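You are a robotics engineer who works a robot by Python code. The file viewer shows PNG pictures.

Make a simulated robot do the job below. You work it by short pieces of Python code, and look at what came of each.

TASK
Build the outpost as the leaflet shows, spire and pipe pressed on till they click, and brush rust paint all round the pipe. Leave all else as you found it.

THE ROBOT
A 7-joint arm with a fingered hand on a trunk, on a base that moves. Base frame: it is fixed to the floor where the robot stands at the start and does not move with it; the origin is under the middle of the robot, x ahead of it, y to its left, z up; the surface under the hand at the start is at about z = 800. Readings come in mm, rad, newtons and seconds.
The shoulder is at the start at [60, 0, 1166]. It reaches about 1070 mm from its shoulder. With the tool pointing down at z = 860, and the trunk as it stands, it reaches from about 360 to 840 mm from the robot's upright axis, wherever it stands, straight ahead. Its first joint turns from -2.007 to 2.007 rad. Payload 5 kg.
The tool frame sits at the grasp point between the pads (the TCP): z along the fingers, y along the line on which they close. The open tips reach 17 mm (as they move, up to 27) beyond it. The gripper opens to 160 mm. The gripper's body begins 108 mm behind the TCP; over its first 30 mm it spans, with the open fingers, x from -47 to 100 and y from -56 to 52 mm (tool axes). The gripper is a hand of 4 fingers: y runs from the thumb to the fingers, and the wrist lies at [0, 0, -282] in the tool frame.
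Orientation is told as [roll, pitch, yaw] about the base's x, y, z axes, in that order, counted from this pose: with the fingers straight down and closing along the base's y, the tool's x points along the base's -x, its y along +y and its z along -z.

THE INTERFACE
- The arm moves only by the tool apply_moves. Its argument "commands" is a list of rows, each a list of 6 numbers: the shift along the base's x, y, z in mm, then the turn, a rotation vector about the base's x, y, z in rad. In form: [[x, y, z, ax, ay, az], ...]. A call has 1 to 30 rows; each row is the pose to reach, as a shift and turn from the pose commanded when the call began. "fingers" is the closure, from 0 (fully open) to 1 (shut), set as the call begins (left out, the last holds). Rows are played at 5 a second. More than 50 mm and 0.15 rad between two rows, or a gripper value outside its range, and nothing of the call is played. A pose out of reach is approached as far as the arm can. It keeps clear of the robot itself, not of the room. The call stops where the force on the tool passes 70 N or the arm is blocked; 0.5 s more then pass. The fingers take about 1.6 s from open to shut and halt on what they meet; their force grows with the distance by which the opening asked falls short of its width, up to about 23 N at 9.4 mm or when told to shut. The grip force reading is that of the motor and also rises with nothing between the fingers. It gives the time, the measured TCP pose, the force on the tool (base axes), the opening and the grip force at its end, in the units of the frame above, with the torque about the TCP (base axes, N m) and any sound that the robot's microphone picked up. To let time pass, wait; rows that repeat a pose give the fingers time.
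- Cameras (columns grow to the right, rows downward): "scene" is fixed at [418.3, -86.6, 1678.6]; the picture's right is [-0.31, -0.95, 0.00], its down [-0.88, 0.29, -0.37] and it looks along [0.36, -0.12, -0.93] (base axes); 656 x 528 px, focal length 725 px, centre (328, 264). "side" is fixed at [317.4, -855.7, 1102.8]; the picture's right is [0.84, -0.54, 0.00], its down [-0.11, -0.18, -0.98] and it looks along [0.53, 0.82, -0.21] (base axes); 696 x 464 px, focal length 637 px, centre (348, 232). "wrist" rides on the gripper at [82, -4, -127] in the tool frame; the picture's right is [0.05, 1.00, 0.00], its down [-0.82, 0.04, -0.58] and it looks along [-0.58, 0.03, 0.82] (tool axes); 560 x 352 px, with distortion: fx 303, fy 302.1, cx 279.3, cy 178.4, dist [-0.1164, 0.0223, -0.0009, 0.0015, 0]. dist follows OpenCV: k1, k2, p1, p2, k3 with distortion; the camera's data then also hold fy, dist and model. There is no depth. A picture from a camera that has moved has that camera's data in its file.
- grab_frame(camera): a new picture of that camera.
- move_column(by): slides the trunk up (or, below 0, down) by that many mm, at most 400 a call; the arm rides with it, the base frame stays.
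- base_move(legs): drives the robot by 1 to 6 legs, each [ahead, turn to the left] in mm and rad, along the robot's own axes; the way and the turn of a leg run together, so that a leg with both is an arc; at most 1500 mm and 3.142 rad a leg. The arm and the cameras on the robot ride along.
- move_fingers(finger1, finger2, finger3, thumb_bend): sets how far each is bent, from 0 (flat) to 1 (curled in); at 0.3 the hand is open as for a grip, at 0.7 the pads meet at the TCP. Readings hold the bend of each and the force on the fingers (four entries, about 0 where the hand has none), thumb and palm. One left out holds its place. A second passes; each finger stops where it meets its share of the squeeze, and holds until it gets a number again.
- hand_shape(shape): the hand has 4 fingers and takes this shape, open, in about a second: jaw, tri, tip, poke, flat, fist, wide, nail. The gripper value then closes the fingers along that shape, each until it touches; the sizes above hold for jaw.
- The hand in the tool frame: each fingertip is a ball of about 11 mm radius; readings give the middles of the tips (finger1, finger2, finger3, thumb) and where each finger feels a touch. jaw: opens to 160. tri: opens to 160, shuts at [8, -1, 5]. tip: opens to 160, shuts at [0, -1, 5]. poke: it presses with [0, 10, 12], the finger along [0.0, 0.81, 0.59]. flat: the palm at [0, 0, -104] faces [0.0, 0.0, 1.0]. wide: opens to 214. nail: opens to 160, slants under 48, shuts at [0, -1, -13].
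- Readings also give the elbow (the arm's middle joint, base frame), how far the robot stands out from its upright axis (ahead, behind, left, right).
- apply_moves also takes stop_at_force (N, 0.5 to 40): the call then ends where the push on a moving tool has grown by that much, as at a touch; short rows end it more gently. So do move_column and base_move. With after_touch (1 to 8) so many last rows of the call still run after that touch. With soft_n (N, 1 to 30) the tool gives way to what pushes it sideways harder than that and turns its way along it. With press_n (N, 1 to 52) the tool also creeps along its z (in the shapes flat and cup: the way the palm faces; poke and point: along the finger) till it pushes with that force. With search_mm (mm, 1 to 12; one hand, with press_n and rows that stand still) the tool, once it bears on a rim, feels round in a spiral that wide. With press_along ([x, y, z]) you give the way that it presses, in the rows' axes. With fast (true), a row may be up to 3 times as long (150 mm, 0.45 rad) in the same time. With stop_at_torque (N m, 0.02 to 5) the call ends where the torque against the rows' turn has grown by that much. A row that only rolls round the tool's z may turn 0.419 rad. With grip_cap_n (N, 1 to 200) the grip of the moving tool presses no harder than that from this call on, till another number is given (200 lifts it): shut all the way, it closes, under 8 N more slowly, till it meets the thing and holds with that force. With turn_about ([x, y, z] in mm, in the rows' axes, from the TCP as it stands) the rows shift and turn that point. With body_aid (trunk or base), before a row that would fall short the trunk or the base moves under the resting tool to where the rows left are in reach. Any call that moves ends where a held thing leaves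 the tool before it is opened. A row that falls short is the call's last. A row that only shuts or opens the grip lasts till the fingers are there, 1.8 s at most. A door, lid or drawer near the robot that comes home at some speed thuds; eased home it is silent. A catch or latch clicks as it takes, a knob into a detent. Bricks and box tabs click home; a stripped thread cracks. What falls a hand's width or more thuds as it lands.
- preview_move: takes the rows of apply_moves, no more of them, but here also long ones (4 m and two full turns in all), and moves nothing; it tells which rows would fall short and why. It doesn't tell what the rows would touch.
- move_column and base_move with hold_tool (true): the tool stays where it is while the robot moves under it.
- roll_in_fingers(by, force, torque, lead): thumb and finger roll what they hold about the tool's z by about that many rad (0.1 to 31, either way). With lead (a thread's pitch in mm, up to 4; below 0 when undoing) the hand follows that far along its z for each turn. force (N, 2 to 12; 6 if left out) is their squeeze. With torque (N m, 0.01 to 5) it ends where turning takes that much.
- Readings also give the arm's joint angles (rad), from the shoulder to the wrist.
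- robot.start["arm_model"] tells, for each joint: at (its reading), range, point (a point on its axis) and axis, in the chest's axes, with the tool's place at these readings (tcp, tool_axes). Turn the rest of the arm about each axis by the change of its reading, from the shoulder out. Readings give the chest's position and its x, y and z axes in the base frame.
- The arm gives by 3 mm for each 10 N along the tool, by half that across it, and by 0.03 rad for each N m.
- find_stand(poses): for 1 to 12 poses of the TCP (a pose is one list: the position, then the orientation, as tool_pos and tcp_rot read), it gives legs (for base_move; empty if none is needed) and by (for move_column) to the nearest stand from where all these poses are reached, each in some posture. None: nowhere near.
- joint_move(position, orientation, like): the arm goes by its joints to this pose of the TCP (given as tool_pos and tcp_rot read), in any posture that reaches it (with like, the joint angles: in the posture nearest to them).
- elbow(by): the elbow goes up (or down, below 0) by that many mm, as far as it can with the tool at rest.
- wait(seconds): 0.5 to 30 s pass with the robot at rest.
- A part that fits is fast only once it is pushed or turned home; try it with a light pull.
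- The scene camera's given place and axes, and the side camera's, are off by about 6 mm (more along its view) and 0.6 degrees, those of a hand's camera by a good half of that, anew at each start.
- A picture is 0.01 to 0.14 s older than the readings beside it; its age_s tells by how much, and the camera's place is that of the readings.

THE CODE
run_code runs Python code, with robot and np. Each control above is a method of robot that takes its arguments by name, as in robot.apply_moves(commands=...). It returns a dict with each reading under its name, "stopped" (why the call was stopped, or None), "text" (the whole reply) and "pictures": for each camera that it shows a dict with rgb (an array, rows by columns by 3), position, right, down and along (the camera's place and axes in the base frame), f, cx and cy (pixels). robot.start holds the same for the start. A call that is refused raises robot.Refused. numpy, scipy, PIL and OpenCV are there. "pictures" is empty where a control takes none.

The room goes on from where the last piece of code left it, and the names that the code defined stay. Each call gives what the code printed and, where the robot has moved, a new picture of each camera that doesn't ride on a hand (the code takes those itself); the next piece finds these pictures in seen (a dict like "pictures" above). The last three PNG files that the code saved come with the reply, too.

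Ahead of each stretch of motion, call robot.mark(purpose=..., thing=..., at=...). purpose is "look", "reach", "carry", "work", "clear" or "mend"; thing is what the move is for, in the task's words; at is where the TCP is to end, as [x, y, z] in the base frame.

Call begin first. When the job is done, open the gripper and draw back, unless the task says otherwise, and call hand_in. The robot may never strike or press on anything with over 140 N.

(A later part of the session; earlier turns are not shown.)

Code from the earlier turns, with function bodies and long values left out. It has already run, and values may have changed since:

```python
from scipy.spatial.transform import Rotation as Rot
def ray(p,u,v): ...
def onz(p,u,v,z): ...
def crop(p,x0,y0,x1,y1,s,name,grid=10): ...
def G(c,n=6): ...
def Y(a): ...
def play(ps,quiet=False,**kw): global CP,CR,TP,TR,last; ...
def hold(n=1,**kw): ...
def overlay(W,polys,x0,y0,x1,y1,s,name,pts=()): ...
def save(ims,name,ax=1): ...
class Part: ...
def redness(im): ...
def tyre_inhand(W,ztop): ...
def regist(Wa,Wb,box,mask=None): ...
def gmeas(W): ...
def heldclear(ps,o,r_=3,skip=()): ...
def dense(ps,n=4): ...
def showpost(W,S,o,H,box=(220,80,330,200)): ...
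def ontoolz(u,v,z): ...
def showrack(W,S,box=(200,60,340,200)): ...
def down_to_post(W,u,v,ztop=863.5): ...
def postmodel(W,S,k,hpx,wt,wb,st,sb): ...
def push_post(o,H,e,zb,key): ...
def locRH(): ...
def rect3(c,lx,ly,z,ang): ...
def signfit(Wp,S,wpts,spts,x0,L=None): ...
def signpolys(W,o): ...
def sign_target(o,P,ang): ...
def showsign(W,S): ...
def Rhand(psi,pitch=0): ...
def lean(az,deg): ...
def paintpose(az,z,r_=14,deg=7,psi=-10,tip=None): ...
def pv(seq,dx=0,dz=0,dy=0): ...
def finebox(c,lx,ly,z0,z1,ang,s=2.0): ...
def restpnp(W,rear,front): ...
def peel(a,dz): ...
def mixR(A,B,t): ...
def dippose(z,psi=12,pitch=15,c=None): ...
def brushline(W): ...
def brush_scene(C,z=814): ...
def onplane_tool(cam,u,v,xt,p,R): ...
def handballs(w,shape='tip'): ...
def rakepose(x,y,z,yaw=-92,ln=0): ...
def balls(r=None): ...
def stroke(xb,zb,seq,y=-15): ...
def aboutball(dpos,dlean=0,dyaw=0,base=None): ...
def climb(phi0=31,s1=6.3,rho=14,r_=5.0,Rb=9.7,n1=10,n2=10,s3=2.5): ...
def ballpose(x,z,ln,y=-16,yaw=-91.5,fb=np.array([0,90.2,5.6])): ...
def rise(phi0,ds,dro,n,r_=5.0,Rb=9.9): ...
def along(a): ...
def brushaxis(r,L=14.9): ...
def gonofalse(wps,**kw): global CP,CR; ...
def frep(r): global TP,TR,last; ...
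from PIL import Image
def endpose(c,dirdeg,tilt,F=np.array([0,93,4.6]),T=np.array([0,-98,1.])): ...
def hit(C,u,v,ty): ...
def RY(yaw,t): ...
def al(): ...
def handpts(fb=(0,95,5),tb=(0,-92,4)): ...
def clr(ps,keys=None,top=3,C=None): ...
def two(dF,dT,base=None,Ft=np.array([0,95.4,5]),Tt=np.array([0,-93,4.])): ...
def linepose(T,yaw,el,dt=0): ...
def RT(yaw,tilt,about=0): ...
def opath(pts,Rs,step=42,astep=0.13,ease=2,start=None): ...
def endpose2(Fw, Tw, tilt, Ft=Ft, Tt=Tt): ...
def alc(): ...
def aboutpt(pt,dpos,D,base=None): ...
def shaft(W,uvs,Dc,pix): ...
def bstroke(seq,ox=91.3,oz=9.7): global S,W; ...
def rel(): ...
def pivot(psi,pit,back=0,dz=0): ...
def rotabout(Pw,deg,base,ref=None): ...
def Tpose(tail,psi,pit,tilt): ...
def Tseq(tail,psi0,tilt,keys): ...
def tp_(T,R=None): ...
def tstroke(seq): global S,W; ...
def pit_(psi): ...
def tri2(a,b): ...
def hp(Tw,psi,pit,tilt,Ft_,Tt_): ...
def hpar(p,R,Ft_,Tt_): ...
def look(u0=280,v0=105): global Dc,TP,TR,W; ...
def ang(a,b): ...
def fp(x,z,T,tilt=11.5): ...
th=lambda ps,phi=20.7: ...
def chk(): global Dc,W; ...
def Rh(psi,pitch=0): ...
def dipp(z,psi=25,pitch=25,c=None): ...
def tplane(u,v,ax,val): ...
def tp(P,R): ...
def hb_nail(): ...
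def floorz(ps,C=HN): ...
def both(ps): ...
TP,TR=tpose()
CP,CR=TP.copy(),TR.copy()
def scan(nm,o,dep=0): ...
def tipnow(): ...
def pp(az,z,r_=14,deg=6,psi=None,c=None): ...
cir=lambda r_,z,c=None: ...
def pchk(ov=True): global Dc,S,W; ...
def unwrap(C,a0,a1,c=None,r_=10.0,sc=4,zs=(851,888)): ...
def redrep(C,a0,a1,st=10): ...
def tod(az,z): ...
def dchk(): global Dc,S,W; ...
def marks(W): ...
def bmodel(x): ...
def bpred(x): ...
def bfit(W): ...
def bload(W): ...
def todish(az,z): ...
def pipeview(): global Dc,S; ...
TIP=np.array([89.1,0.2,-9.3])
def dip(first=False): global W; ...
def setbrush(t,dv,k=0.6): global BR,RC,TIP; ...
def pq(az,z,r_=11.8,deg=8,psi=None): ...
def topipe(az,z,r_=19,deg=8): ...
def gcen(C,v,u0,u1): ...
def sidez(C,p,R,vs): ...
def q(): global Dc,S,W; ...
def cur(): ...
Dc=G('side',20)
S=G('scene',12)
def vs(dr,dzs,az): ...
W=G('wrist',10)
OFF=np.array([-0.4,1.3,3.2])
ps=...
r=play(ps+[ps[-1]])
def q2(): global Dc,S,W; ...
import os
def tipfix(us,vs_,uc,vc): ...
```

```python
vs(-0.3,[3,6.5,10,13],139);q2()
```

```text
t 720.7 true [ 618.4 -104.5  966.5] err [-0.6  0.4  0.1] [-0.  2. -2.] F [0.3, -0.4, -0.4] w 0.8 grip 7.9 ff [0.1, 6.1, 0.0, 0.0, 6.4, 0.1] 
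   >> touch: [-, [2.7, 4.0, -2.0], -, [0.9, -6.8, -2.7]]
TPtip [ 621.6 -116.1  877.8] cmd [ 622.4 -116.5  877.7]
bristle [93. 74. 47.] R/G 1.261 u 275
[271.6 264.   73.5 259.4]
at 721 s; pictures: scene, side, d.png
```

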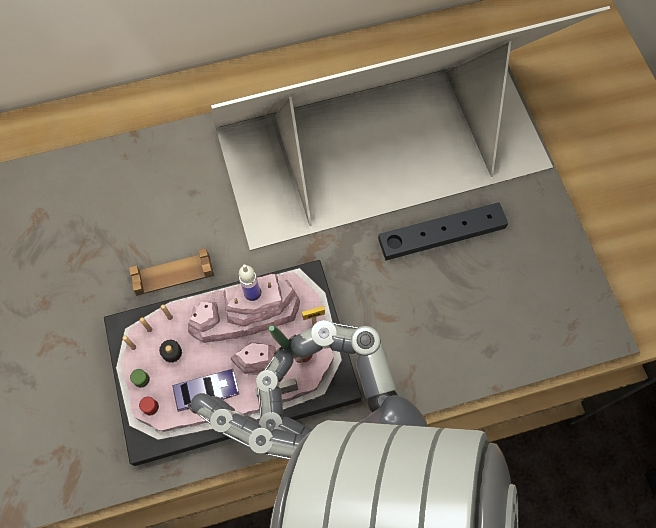

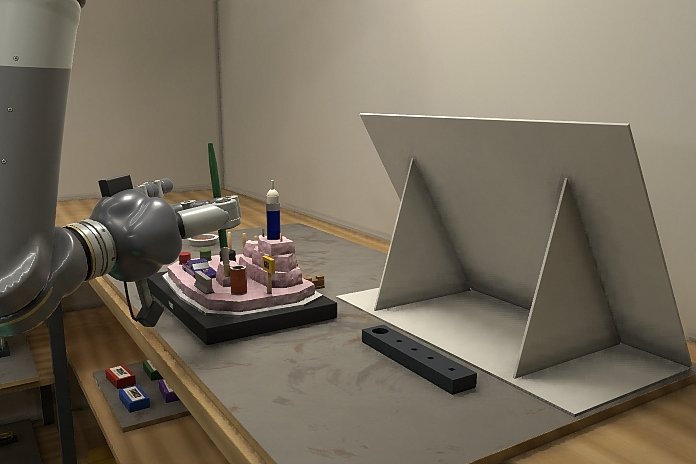

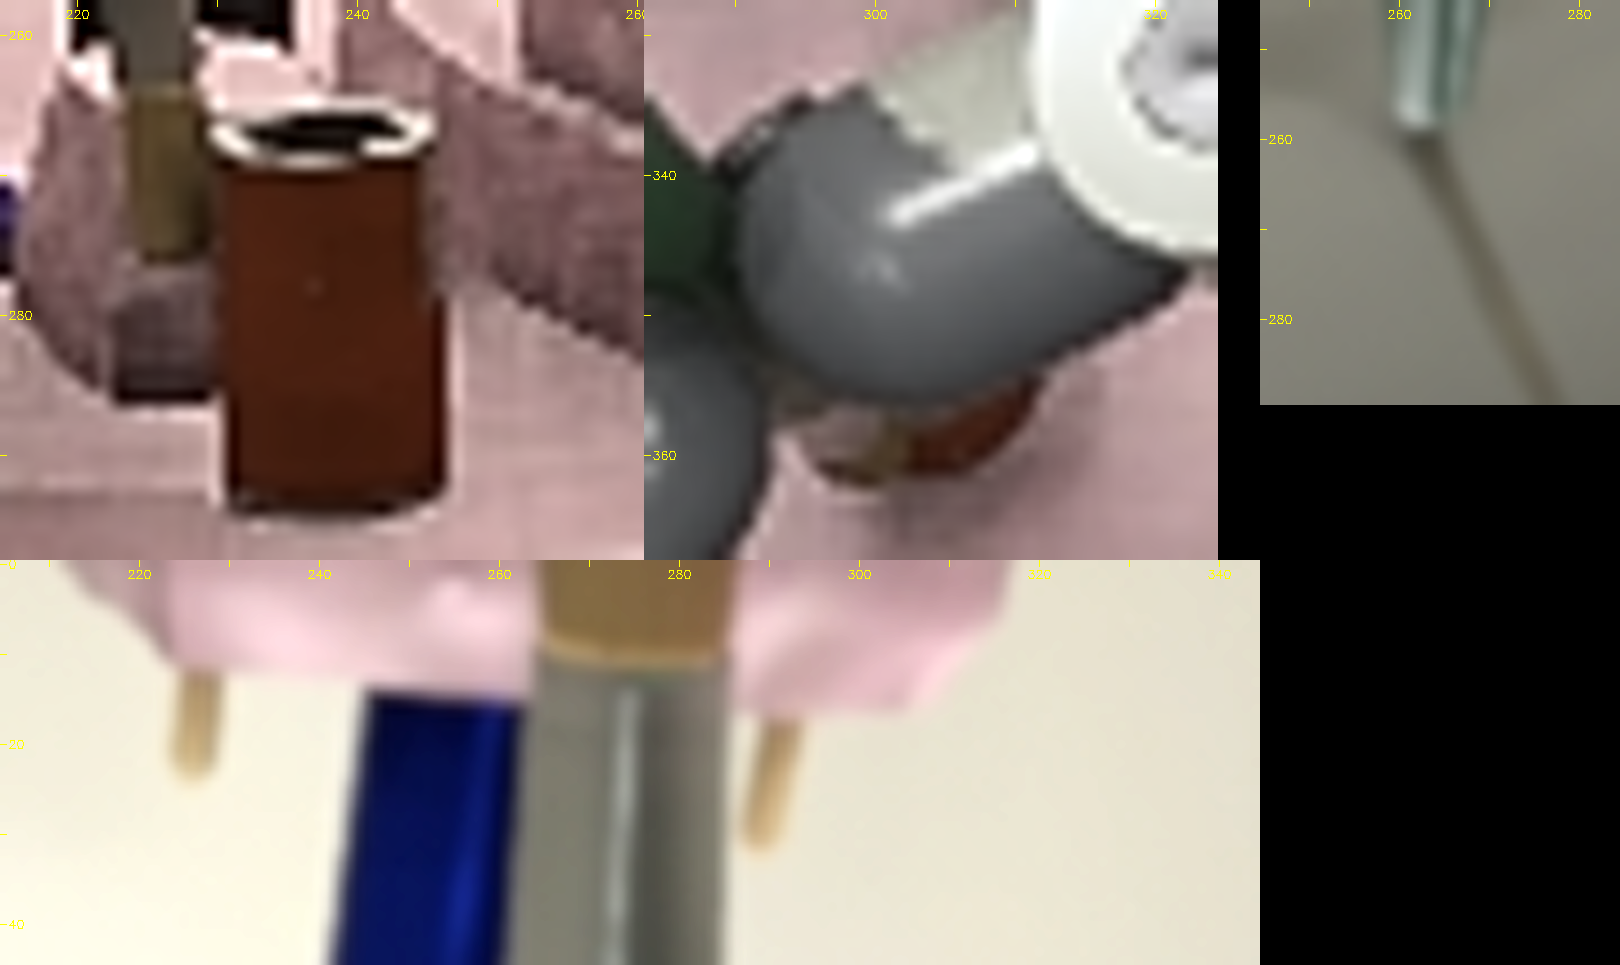

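```python
print(sidez(Dc,TP,TR,[150,160,170,180,190,238,244]))
for uv in [(226.3,275.7),(225.5,264),(224.5,248)]:
    o,dd=ray(Dc,*uv);o=TR.T@(o-TP);dd=TR.T@dd;print((o+dd*(-0.5-o[1])/dd[1]).round(1))
hb=[TP+TR@np.array([88+28*np.cos(a),0,-130+28*np.sin(a)]) for a in np.linspace(0,6.28,30)]
bx=[TP+TR@np.array(p) for p in [(70,0,-108),(100,0,-108),(100,0,-150),(70,0,-150)]]
overlay(Dc,[np.array(hb),np.array(bx)],100,260,200,360,8,'d.png')
```

```text
[(-67.0, 6.4), (-55.0, 5.0), (-42.0, 3.9), (-30.0, 2.3), (-17.0, 1.0), (44.0, -5.9), (51.0, -6.9)]
[ 91.6  -0.5 -12.9]
[76.9 -0.5 -9.9]
[56.9 -0.5 -5.7]
at 721 s; pictures: d.png
```

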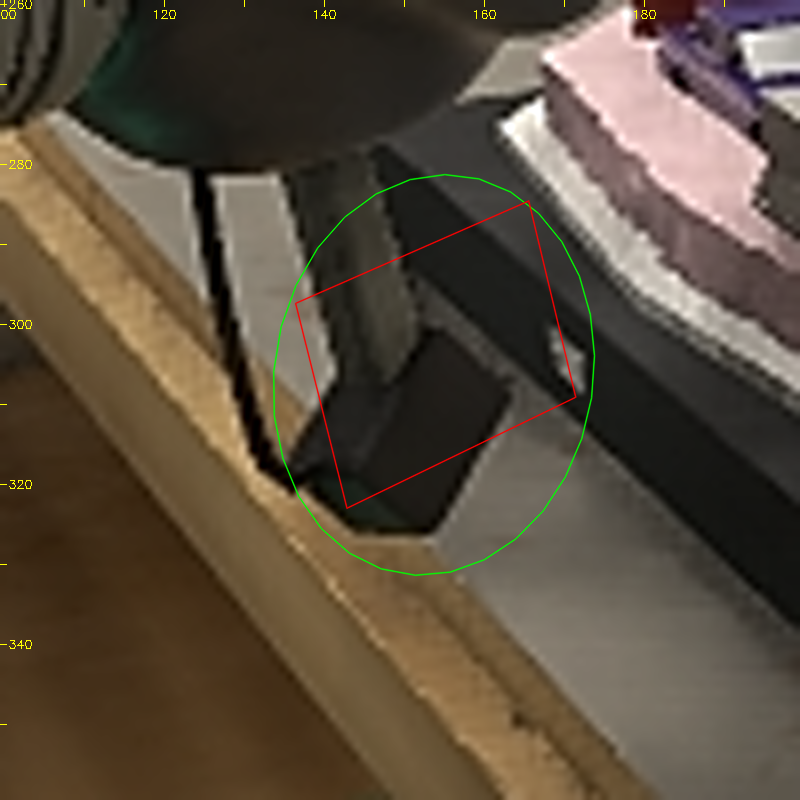

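```python
dv=np.array([1,0,-0.112]);dv/=np.linalg.norm(dv);setbrush([88.5,0,-13.9],dv,0.6)
Rd=Rh(22,9)
p1=(CP+[-2,1.7,2],CR);p2=(CP+[-3.5,3,13],CR)
w2=[tp([622,-108,905],Rh(22,-4)),tp([632,-50,916],Rh(20,1)),tp([650,45,917],Rh(19,4)),tp([690,170,912],Rh(20,7)),tp([740,292,886],Rh(21,9)),tp([758,334,855],Rd),tp([760,338,833],Rd)]
ps=[p1,p2]+opath([a[0] for a in w2],[a[1] for a in w2],step=40,astep=0.1,ease=2,start=p2);pe=ps[-1];ps=ps[:-1]+[(pe[0]+[0,0,3],pe[1]),pe]
print(len(ps),pv(ps));both(ps[1:]);print(np.array([p+R@TIP for p,R in ps]).round(0).tolist())
robot.mark(purpose='carry',thing='brush',at=[float(x) for x in ps[-1][0]])
r=play(ps);W=G('wrist',6);bload(W);print(marks(W));pipeview();print(tipnow())
```

```text
20 every row is in reach
hand clear [('board', 43.0), ('foam', 48.2), ('tower', 49.0), ('red', 53.8)]
brush clear [('pipe', 9.2), ('barrier', 22.6), ('dish', 28.7), ('rockL', 31.9)]
mat 11.7 20.9
[[617.0, -117.0, 880.0], [615.0, -115.0, 891.0], [616.0, -114.0, 893.0], [618.0, -111.0, 899.0], [626.0, -95.0, 910.0], [630.0, -59.0, 916.0], [637.0, -23.0, 916.0], [644.0, 14.0, 917.0], [652.0, 51.0, 917.0], [662.0, 87.0, 917.0], [673.0, 123.0, 915.0], [686.0, 158.0, 913.0], [699.0, 193.0, 910.0], [713.0, 227.0, 904.0], [727.0, 261.0, 896.0], [741.0, 294.0, 885.0], [754.0, 325.0, 867.0], [759.0, 337.0, 846.0], [760.0, 338.0, 836.0], [760.0, 338.0, 833.0]]
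t 725.2 true [785.1 347.4 918.9] err [-0.5 -1.   0.6] [ 1. -6. -2.] F [-1.0, 0.4, 0.7] w 0.8 grip 8.5 ff [0.0, 5.6, 0.0, 0.1, 5.8, 0.1] 
   >> touch: [-, [3.2, 3.4, -2.0], -, [1.6, -6.8, -1.8]]
bristle [124. 101.  66.] R/G 1.226 u 274
[271.1 264.8  72.6 257.8]
az  [-185, -175, -165, -155, -145, -135, -125, -115, -105, -95, -85, -75, -65, -55, -45]
up  [1.61, 1.84, 2.02, 2.08, 2.11, 2.12, 2.1, 2.12, 2.13, 2.17, 2.22, 2.26, 2.25, 1.66, 1.44]
low [1.69, 2.11, 2.1, 2.12, 2.14, 2.16, 2.16, 2.12, 2.22, 2.22, 2.29, 2.39, 2.45, 2.4, 2.47]
az  [100, 110, 120, 130, 140, 150, 160, 170, 180, 190, 200, 210, 220, 230, 240]
up  [1.14, 1.15, 1.17, 1.31, 1.31, 1.3, 1.27, 1.26, 1.3, 1.79, 1.92, 1.86, 1.76, 1.52, 1.36]
low [1.21, 1.22, 1.4, 1.88, 1.97, 1.94, 1.93, 1.93, 1.79, 1.91, 1.97, 2.01, 1.98, 2.0, 1.73]
[760.  337.2 833.5]
at 725 s; pictures: scene, side, b.png, a.png, d.png
```

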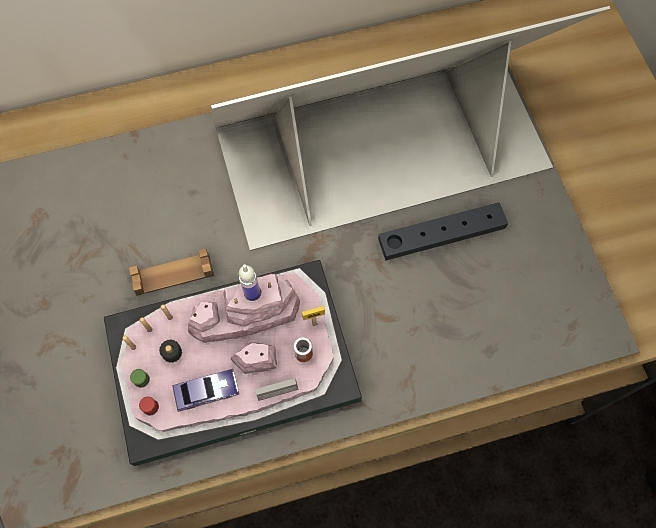

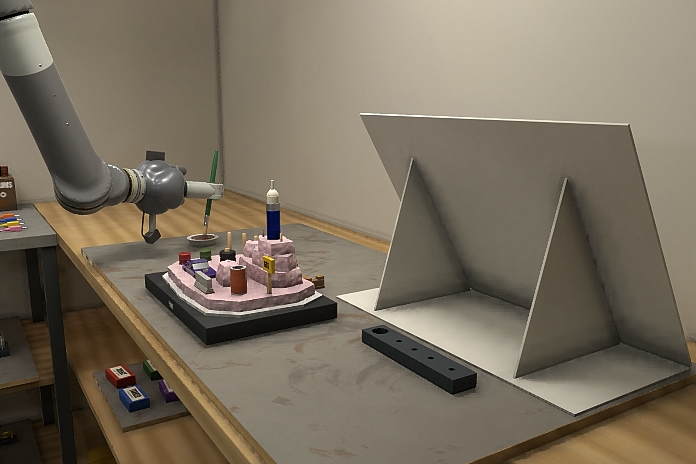

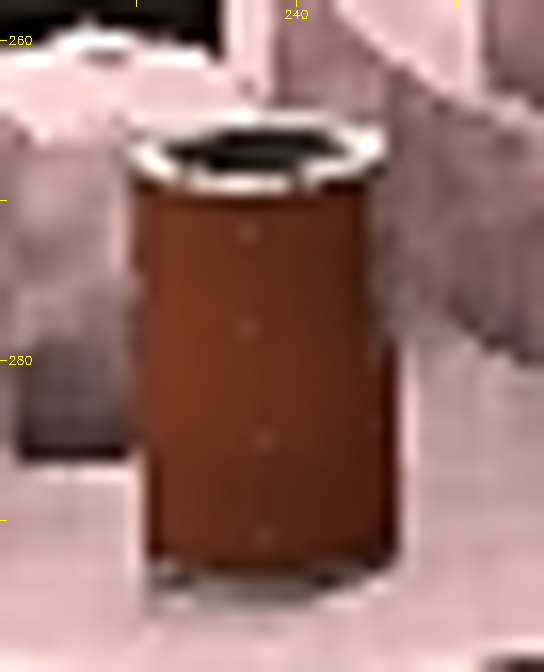

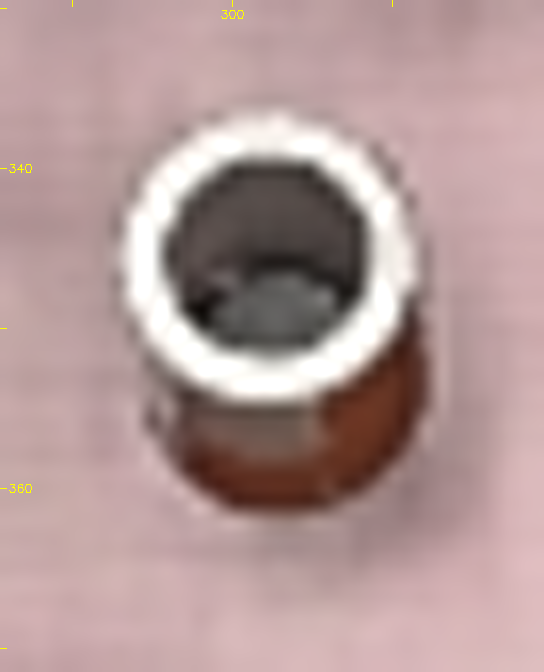

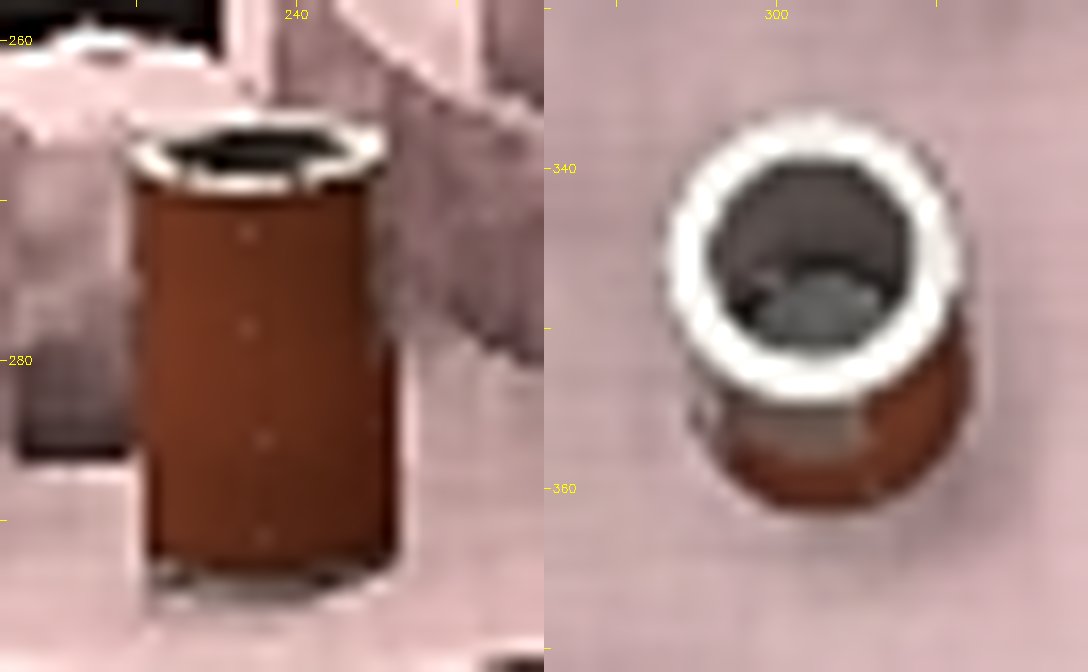

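```python
Rt=Rh(18,82);pt=np.array([850,200,839.]);tt=pt+Rt@TIP;print(tt)
w2=[tp([761,322,846],Rh(22,18)),tp([765,250,852],Rh(20,50)),(pt+[0,4,6],Rh(18,78)),(pt,Rt)]
ps=opath([a[0] for a in w2],[a[1] for a in w2],step=30,astep=0.12,ease=2)
print(len(ps),pv(ps));both(ps)
robot.mark(purpose='mend',thing='brush',at=[float(x) for x in pt])
r=play(ps+[ps[-1]]);chk();Wq0=W;print(marks(W))
```

```text
[764.8 172.3 840.4]
13 every row is in reach
hand clear [('dish', 17.4), ('p1', 103.3), ('rest', 107.0), ('foam', 111.0)]
brush clear [('dish', 25.1), ('board', 84.1), ('foam', 99.8), ('rest', 122.9)]
mat 7.4 24.3
t 728.5 true [848.3 199.8 838.7] err [-1.7 -0.2 -0.3] [ 1. -2. -0.] F [0.3, 0.8, -0.1] w 1.2 grip 7.7 ff [0.0, 5.5, 0.1, 0.0, 5.8, 0.0] 
   >> touch: [-, [1.8, 2.5, -3.4], -, [1.3, -6.3, -2.9]]
[[30.4, 94.7, 4.2], [-0.1, 8.8, -11.7], [-30.0, 94.2, 3.7], [-0.1, -14.2, -13.4]] ['bend: [0.27, 0.75, 0.27, 0.86]']
n [ 0.1 -0.6 -0.8] len 10.6 az -78 el -53
n [-0.2  0.6 -0.8] len 13.2 az 107 el -53
[270.7 263.5  71.2 256.5]
at 729 s; pictures: scene, side, d.png, w.png
```

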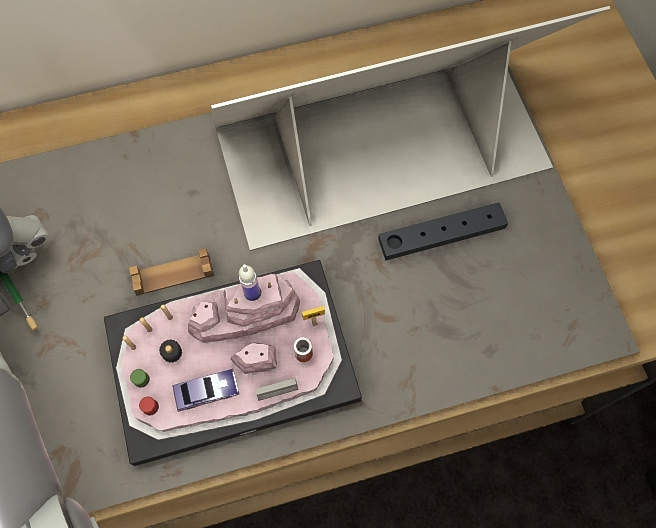

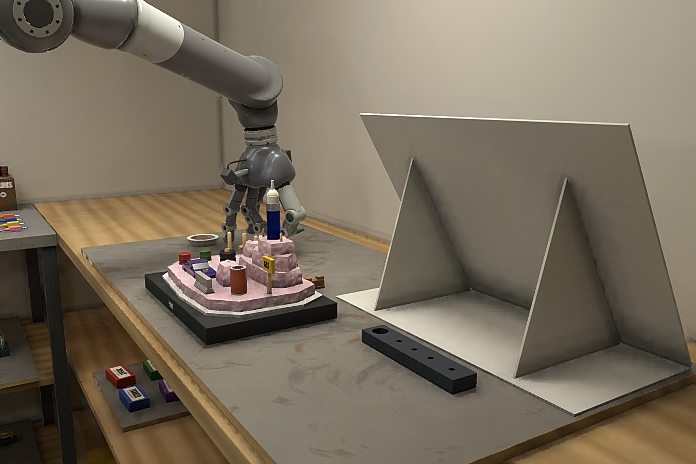

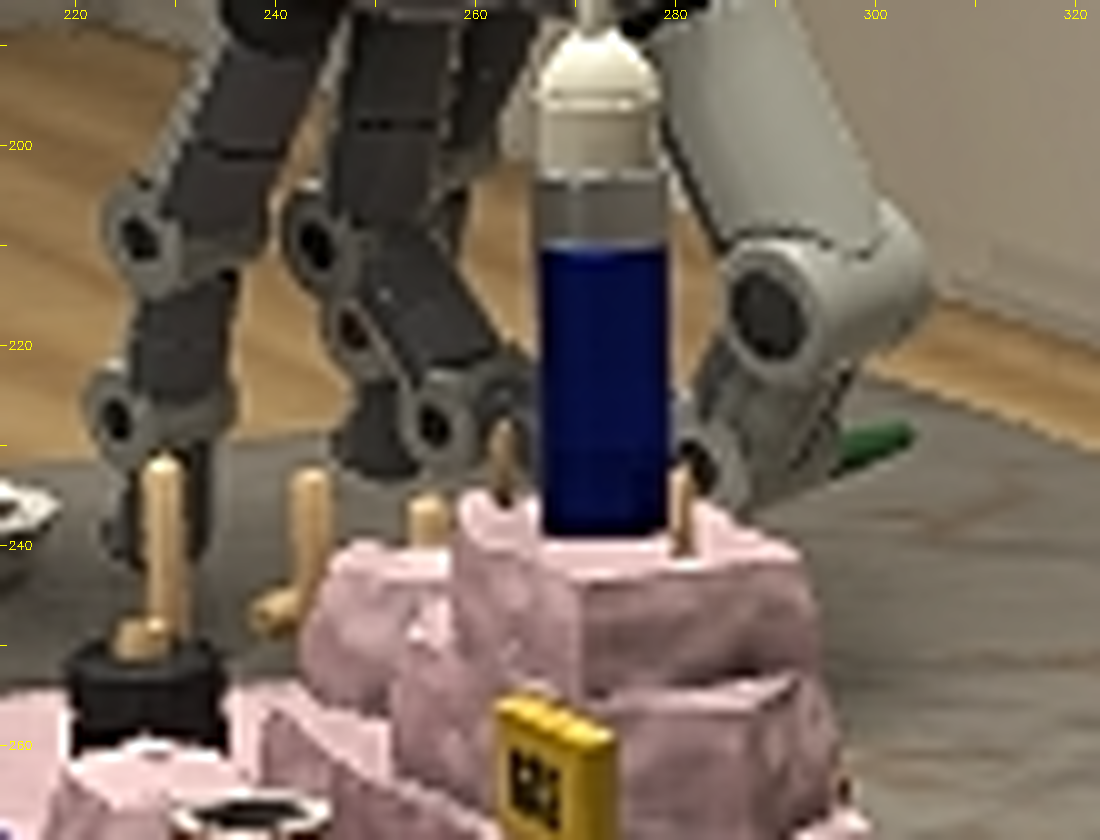

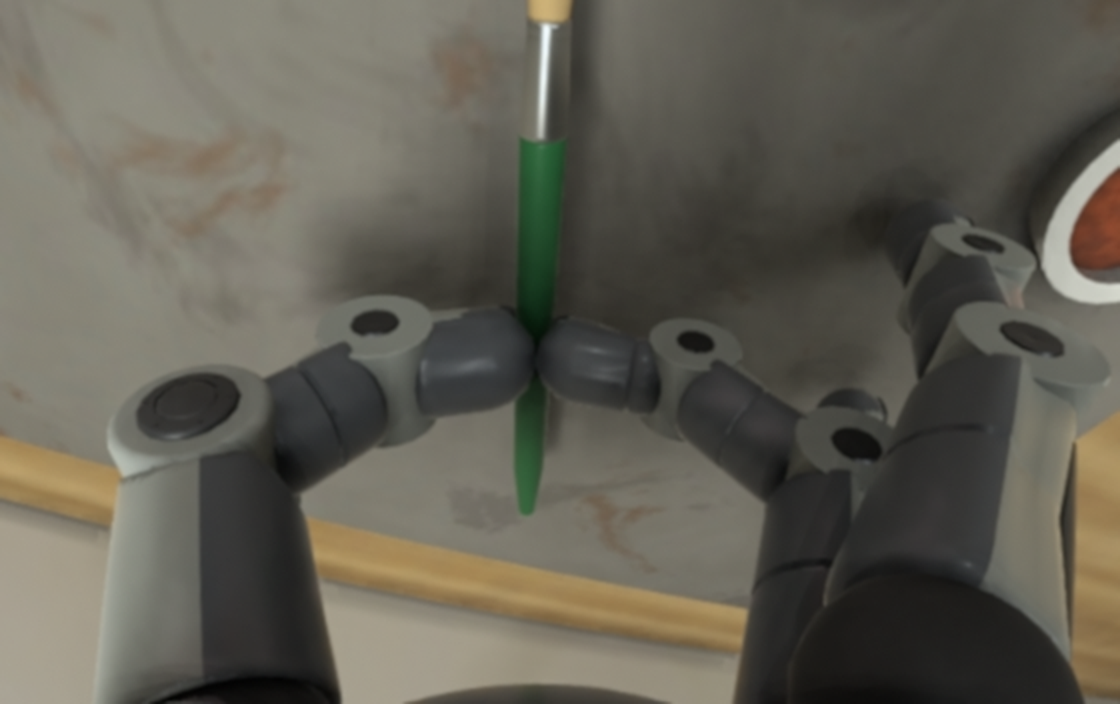

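```python
Rl=Rot.from_rotvec(np.radians(9.5)*np.array([np.cos(np.radians(18)),np.sin(np.radians(18)),0])).as_matrix()@Rh(18,83.8)
print((Rl@np.array([30,94.7,4.2])).round(1),(Rl@TIP).round(1),(Rl@np.array([-80,-1,7.5])).round(1))
robot.mark(purpose='mend',thing='brush',at=[850,200,816])
r=play([(np.array([850,200,835.]),mixR(CR,Rl,0.45)),(np.array([850,200,829.]),mixR(CR,Rl,0.85)),(np.array([850,200,824.]),Rl)])
r=play([(np.array([850,200,z]),Rl) for z in (821.5,819.5,818,816.5,815,813.5,812)],stop_at_force=2.0);chk();print(marks(W))
```

```text
[-57.2  80.9   8.3] [-84.9 -28.3   4.2] [76.8 23.7  1. ]
t 729.4 true [847.5 200.9 834.6] err [-2.5  0.9 10.6] [-66. -39.   4.] F [0.1, 0.1, 0.1] w 0.5 grip 7.8 ff [0.0, 5.5, 0.0, 0.1, 5.7, 0.1] 
   >> touch: [-, [1.8, 1.2, -3.3], -, [1.9, -6.7, -2.3]]
   >> out of reach, approached as far as the arm can: row 2 (row 2: the arm is stretched; short by 5.0 mm and 0.052 rad)
t 731.3 true [845.5 199.8 822.6] err [-4.5 -0.2 10.6] [-67. -37.   4.] F [0.5, 0.1, -0.6] w 0.5 grip 7.9 ff [0.0, 5.5, 0.1, 0.0, 5.7, 0.0] 
   >> touch: [-, [3.0, 1.5, -3.0], -, [2.6, -6.9, -2.2]]
[[30.4, 94.7, 4.2], [-0.1, 8.8, -11.7], [-30.0, 94.2, 3.7], [-0.1, -14.2, -13.4]] ['bend: [0.27, 0.75, 0.27, 0.86]']
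n [ 0.  -0.6 -0.8] len 11.8 az -89 el -55
n [-0.3  0.6 -0.8] len 13.6 az 117 el -52
[271.6 263.4  71.3 256.6]
at 731 s; pictures: scene, side, d.png, w.png
```

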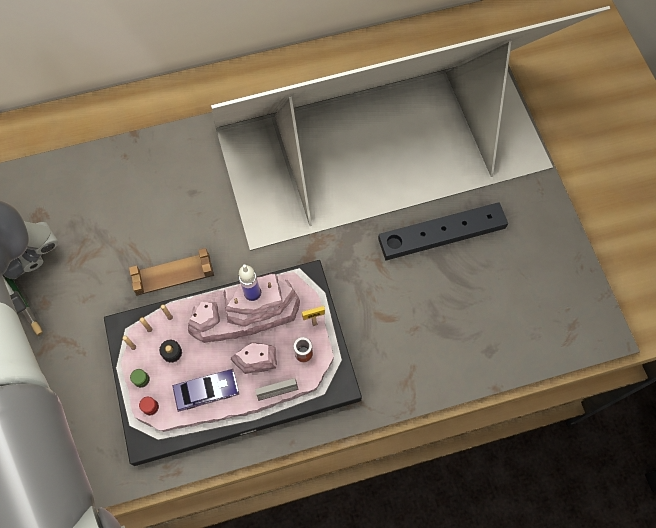

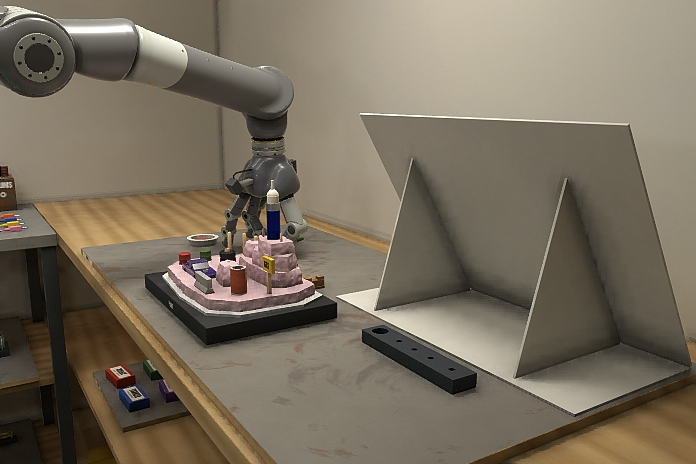

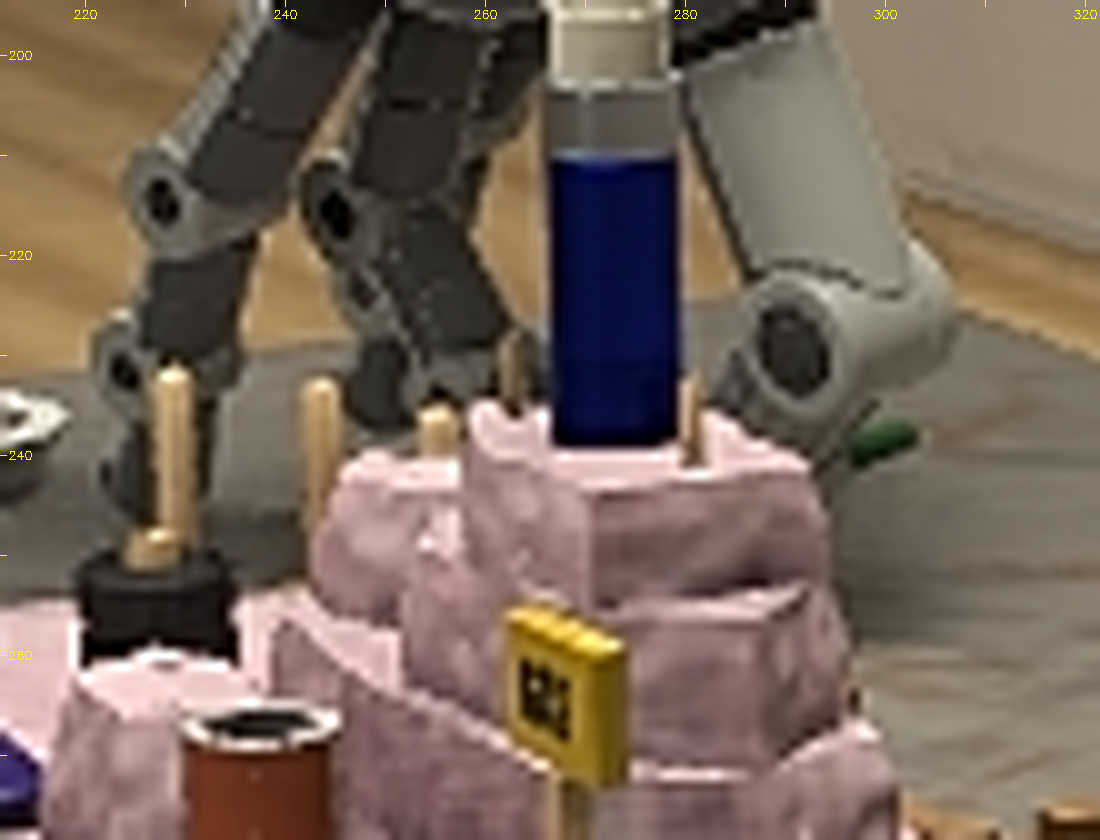

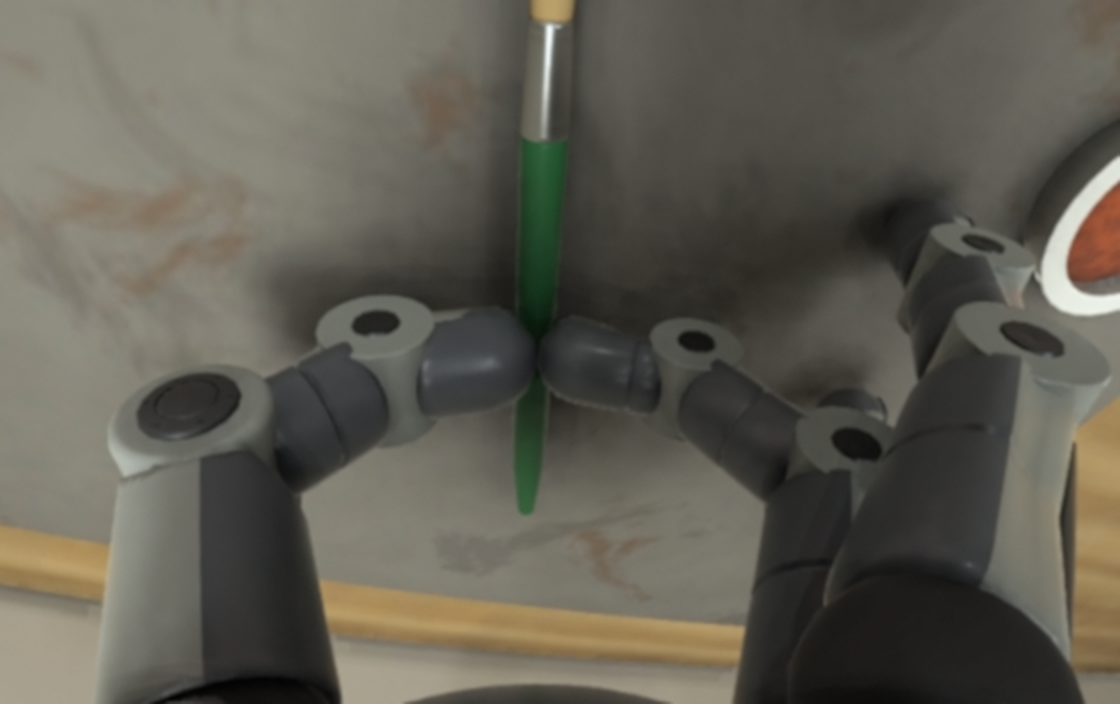

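```python
CP,CR=TP.copy(),TR.copy()
ps=[(np.array([838,194,825.]),mixR(CR,Rl,0.2)),(np.array([820,180,825.]),mixR(CR,Rl,0.6)),(np.array([805,168,824.]),mixR(CR,Rl,0.95)),(np.array([800,165,822.5]),Rl)]
ps2=[(np.array([800,165,z]),Rl) for z in (820.5,819,817.5,816,814.5,813,811.5)]
print(pv(ps+ps2+[(np.array([800,165,808.]),Rh(18,90))]));both(ps+ps2[:3])
robot.mark(purpose='mend',thing='brush',at=[800,165,816])
r=play(ps)
if 'out of reach' not in r['text']: r=play(ps2,stop_at_force=2.0)
chk();print(marks(W))
```

```text
every row is in reach
hand clear [('dish', 26.4), ('p1', 41.6), ('rest', 42.4), ('board', 51.8)]
brush clear [('board', 53.3), ('foam', 64.5), ('p1', 79.3), ('green', 90.5)]
mat 2.6 4.2
t 732.5 true [802.  164.5 821.1] err [ 2.  -0.5 -1.4] [-1. -0. -5.] F [0.4, 0.9, 0.4] w 0.5 grip 7.8 ff [0.0, 5.5, 0.1, 0.1, 5.7, 0.0] 
   >> touch: [-, [2.1, 2.7, -3.0], -, [1.9, -6.9, -2.3]]
t 734.0 true [802.  165.5 815.8] err [2.  0.5 0. ] [-2. -0. -2.] F [-1.3, -0.8, 0.7] w 0.4 grip 8.1 ff [0.0, 5.9, 0.0, 0.0, 6.1, 0.0] STOP stopped in row 5: the force on the tool changed by as much as was aske
   >> touch: [-, [2.4, 3.3, -1.7], -, [3.0, -7.3, -2.1]]
[[30.4, 94.7, 4.2], [-0.1, 8.8, -11.7], [-30.0, 94.2, 3.7], [-0.1, -14.2, -13.4]] ['bend: [0.27, 0.75, 0.27, 0.86]']
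n [-0.  -0.3 -0.9] len 11.7 az -93 el -70
n [-0.3  0.6 -0.8] len 13.6 az 120 el -49
[271.9 263.3  71.7 256.4]
at 734 s; pictures: scene, side, d.png, w.png
```

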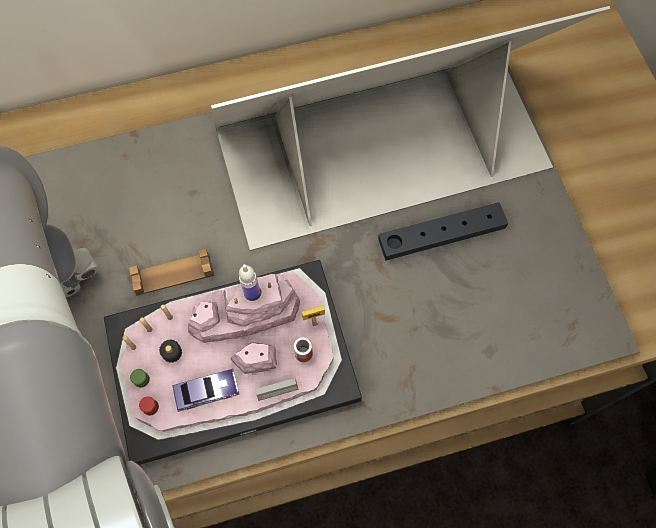

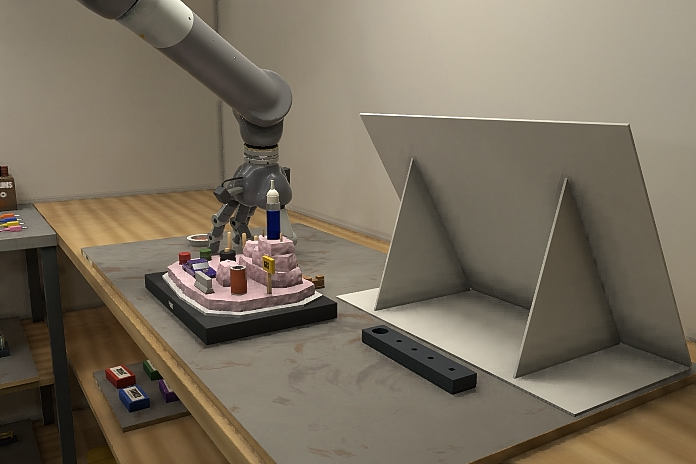

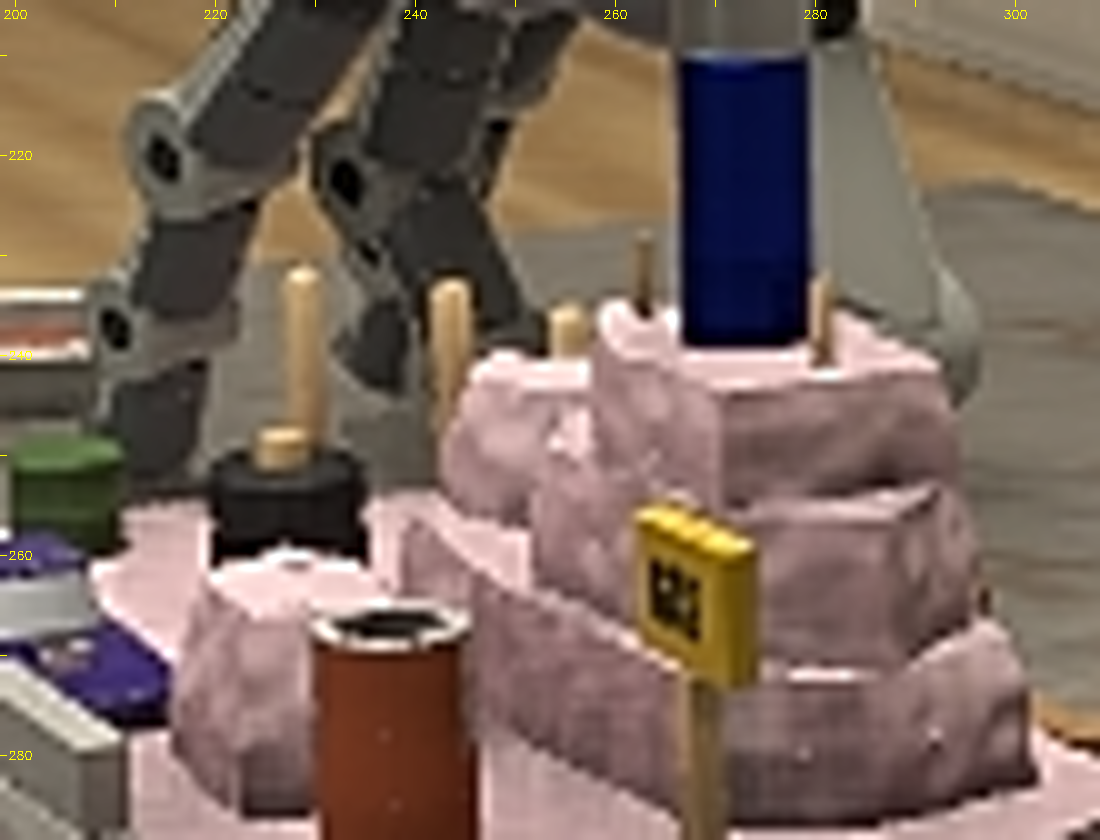

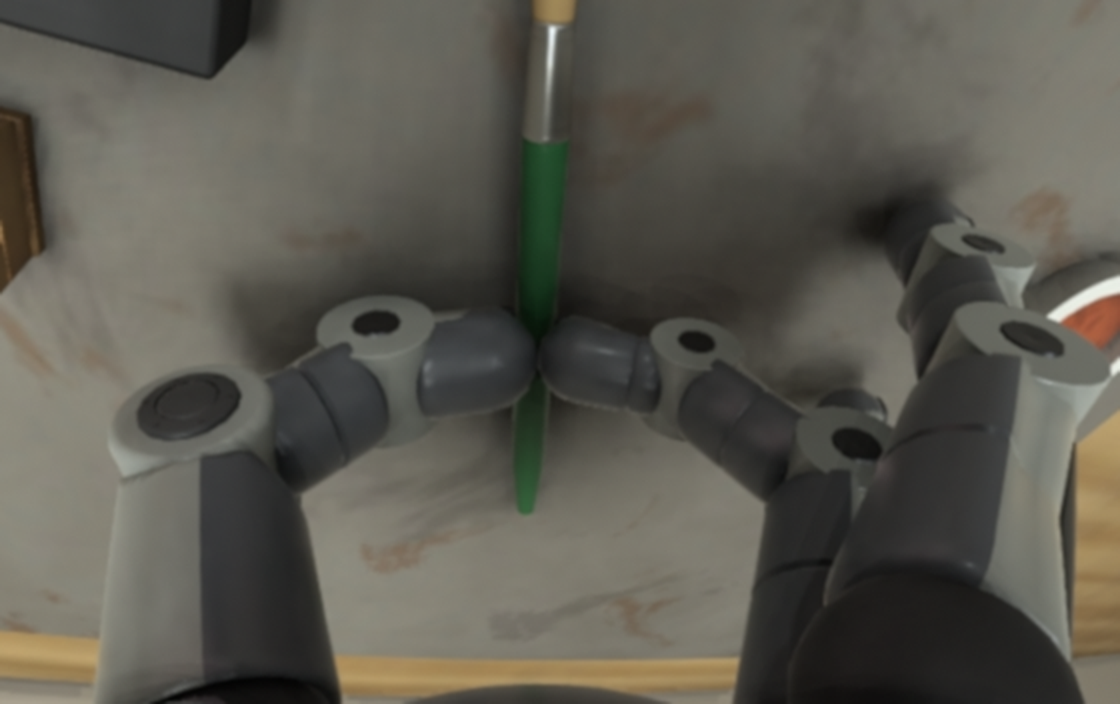

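```python
r=hold(3,fingers=0.88);print(r['fingertips'])
W=G('wrist',4);Image.fromarray(W['rgb'].astype('u1')).resize((1120,704),Image.LANCZOS).save('w.png')
```

```text
t 735.9 true [802.1 165.5 815.6] err [ 2.1  0.5 -0.2] [-2. -0. -3.] F [-0.3, -0.3, 0.4] w 19.1 grip 0.0 ff [0.0, 0.1, 0.0, 0.0, 0.0, 0.0] 
   >> mean force: [-0.15, -0.04, 0.15]
[[30.0, 122.8, -11.5], [0.0, 19.8, -12.1], [-30.4, 123.0, -13.1], [0.1, -22.0, -13.5]]
at 736 s; pictures: scene, side, w.png
```

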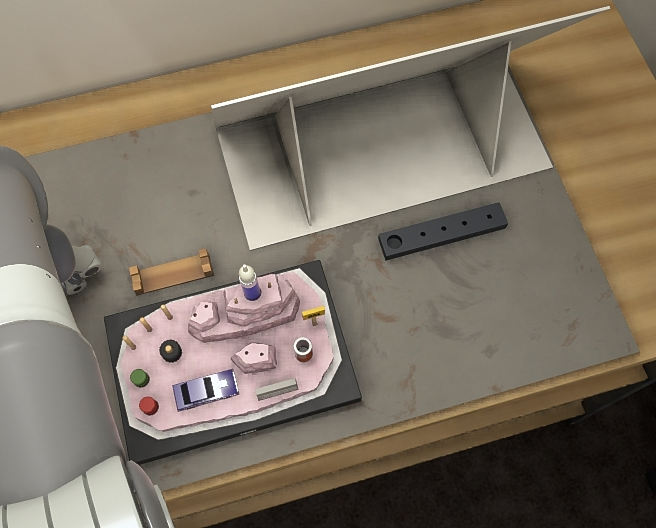

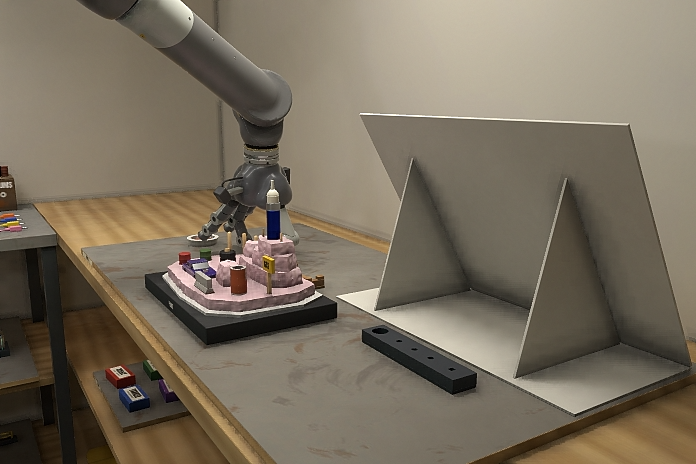

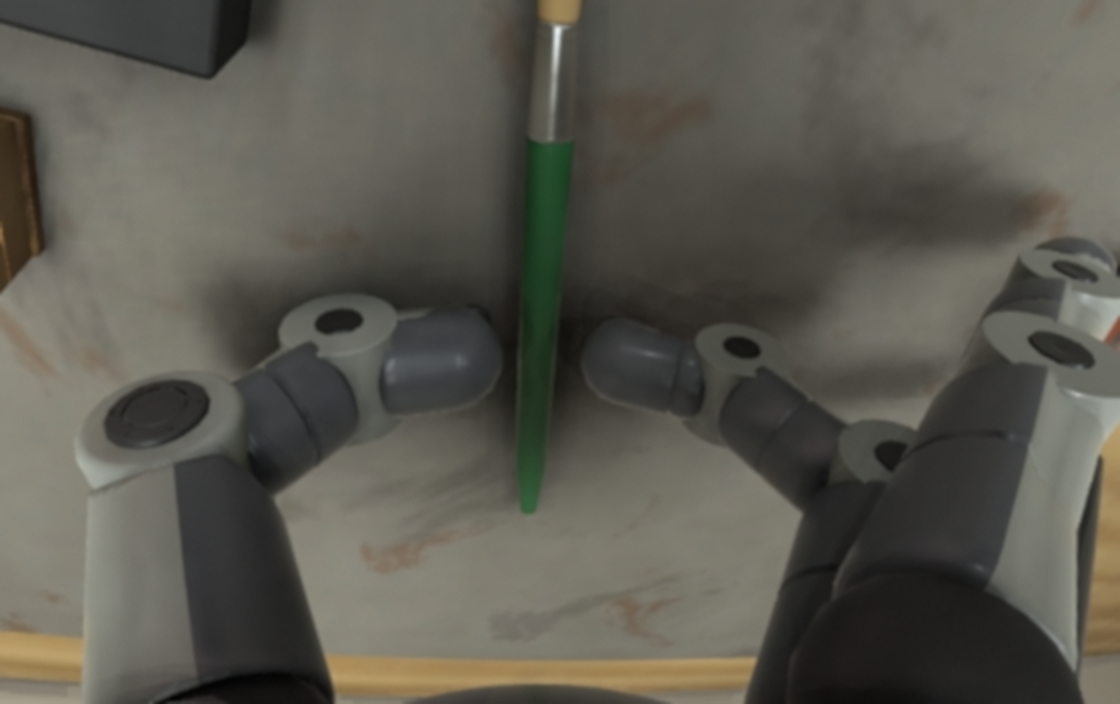

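```python
Q=np.array([onz(W,*uv,817.5) for uv in [(279.6,12),(275.6,70.5),(271,150),(264.3,256)]]);print(Q.round(1))
dq=Q[0]-Q[-1];dq/=np.linalg.norm(dq);yb=np.degrees(np.arctan2(dq[1],dq[0]))+180;print(yb,np.linalg.norm(Q[0]-Q[-1]))
Bp=Q[0]-72*dq;Rg=Y(yb);Pg=Bp-Rg@np.array([0,-1.0,0]);err=TP-CP;err[2]=0;print(Bp,Pg)
tgt=np.array([Pg[0],Pg[1],814.2])-err*0.6
ps=[(CP*0.6+tgt*0.4+[0,0,1],mixR(CR,Rg,0.4)),(CP*0.2+tgt*0.8+[0,0,1],mixR(CR,Rg,0.8)),(tgt,Rg),(tgt,Rg)];print(pv(ps))
robot.mark(purpose='mend',thing='brush',at=[float(Pg[0]),float(Pg[1]),811])
r=play(ps);W=G('wrist',4);print(marks(W));crop(W,200,110,350,210,6,'w.png')
```

```text
[[732.5 143.4 817.5]
 [753.8 149.9 817.5]
 [791.8 162.  817.5]
 [878.1 188.6 817.5]]
17.25670606591183 152.43331237310585
[801.3 164.7 817.5] [801.  165.7 817.5]
every row is in reach
t 737.2 true [802.9 167.1 814.2] err [3.2 1.7 0. ] [5. 2. 2.] F [-0.5, 0.5, 0.1] w 19.5 grip 0.0 ff [0.0, 0.1, 0.0, 0.0, 0.0, 0.1] 
[271.4 264.   66.9 268. ]
at 737 s; pictures: scene, side, w.png
```

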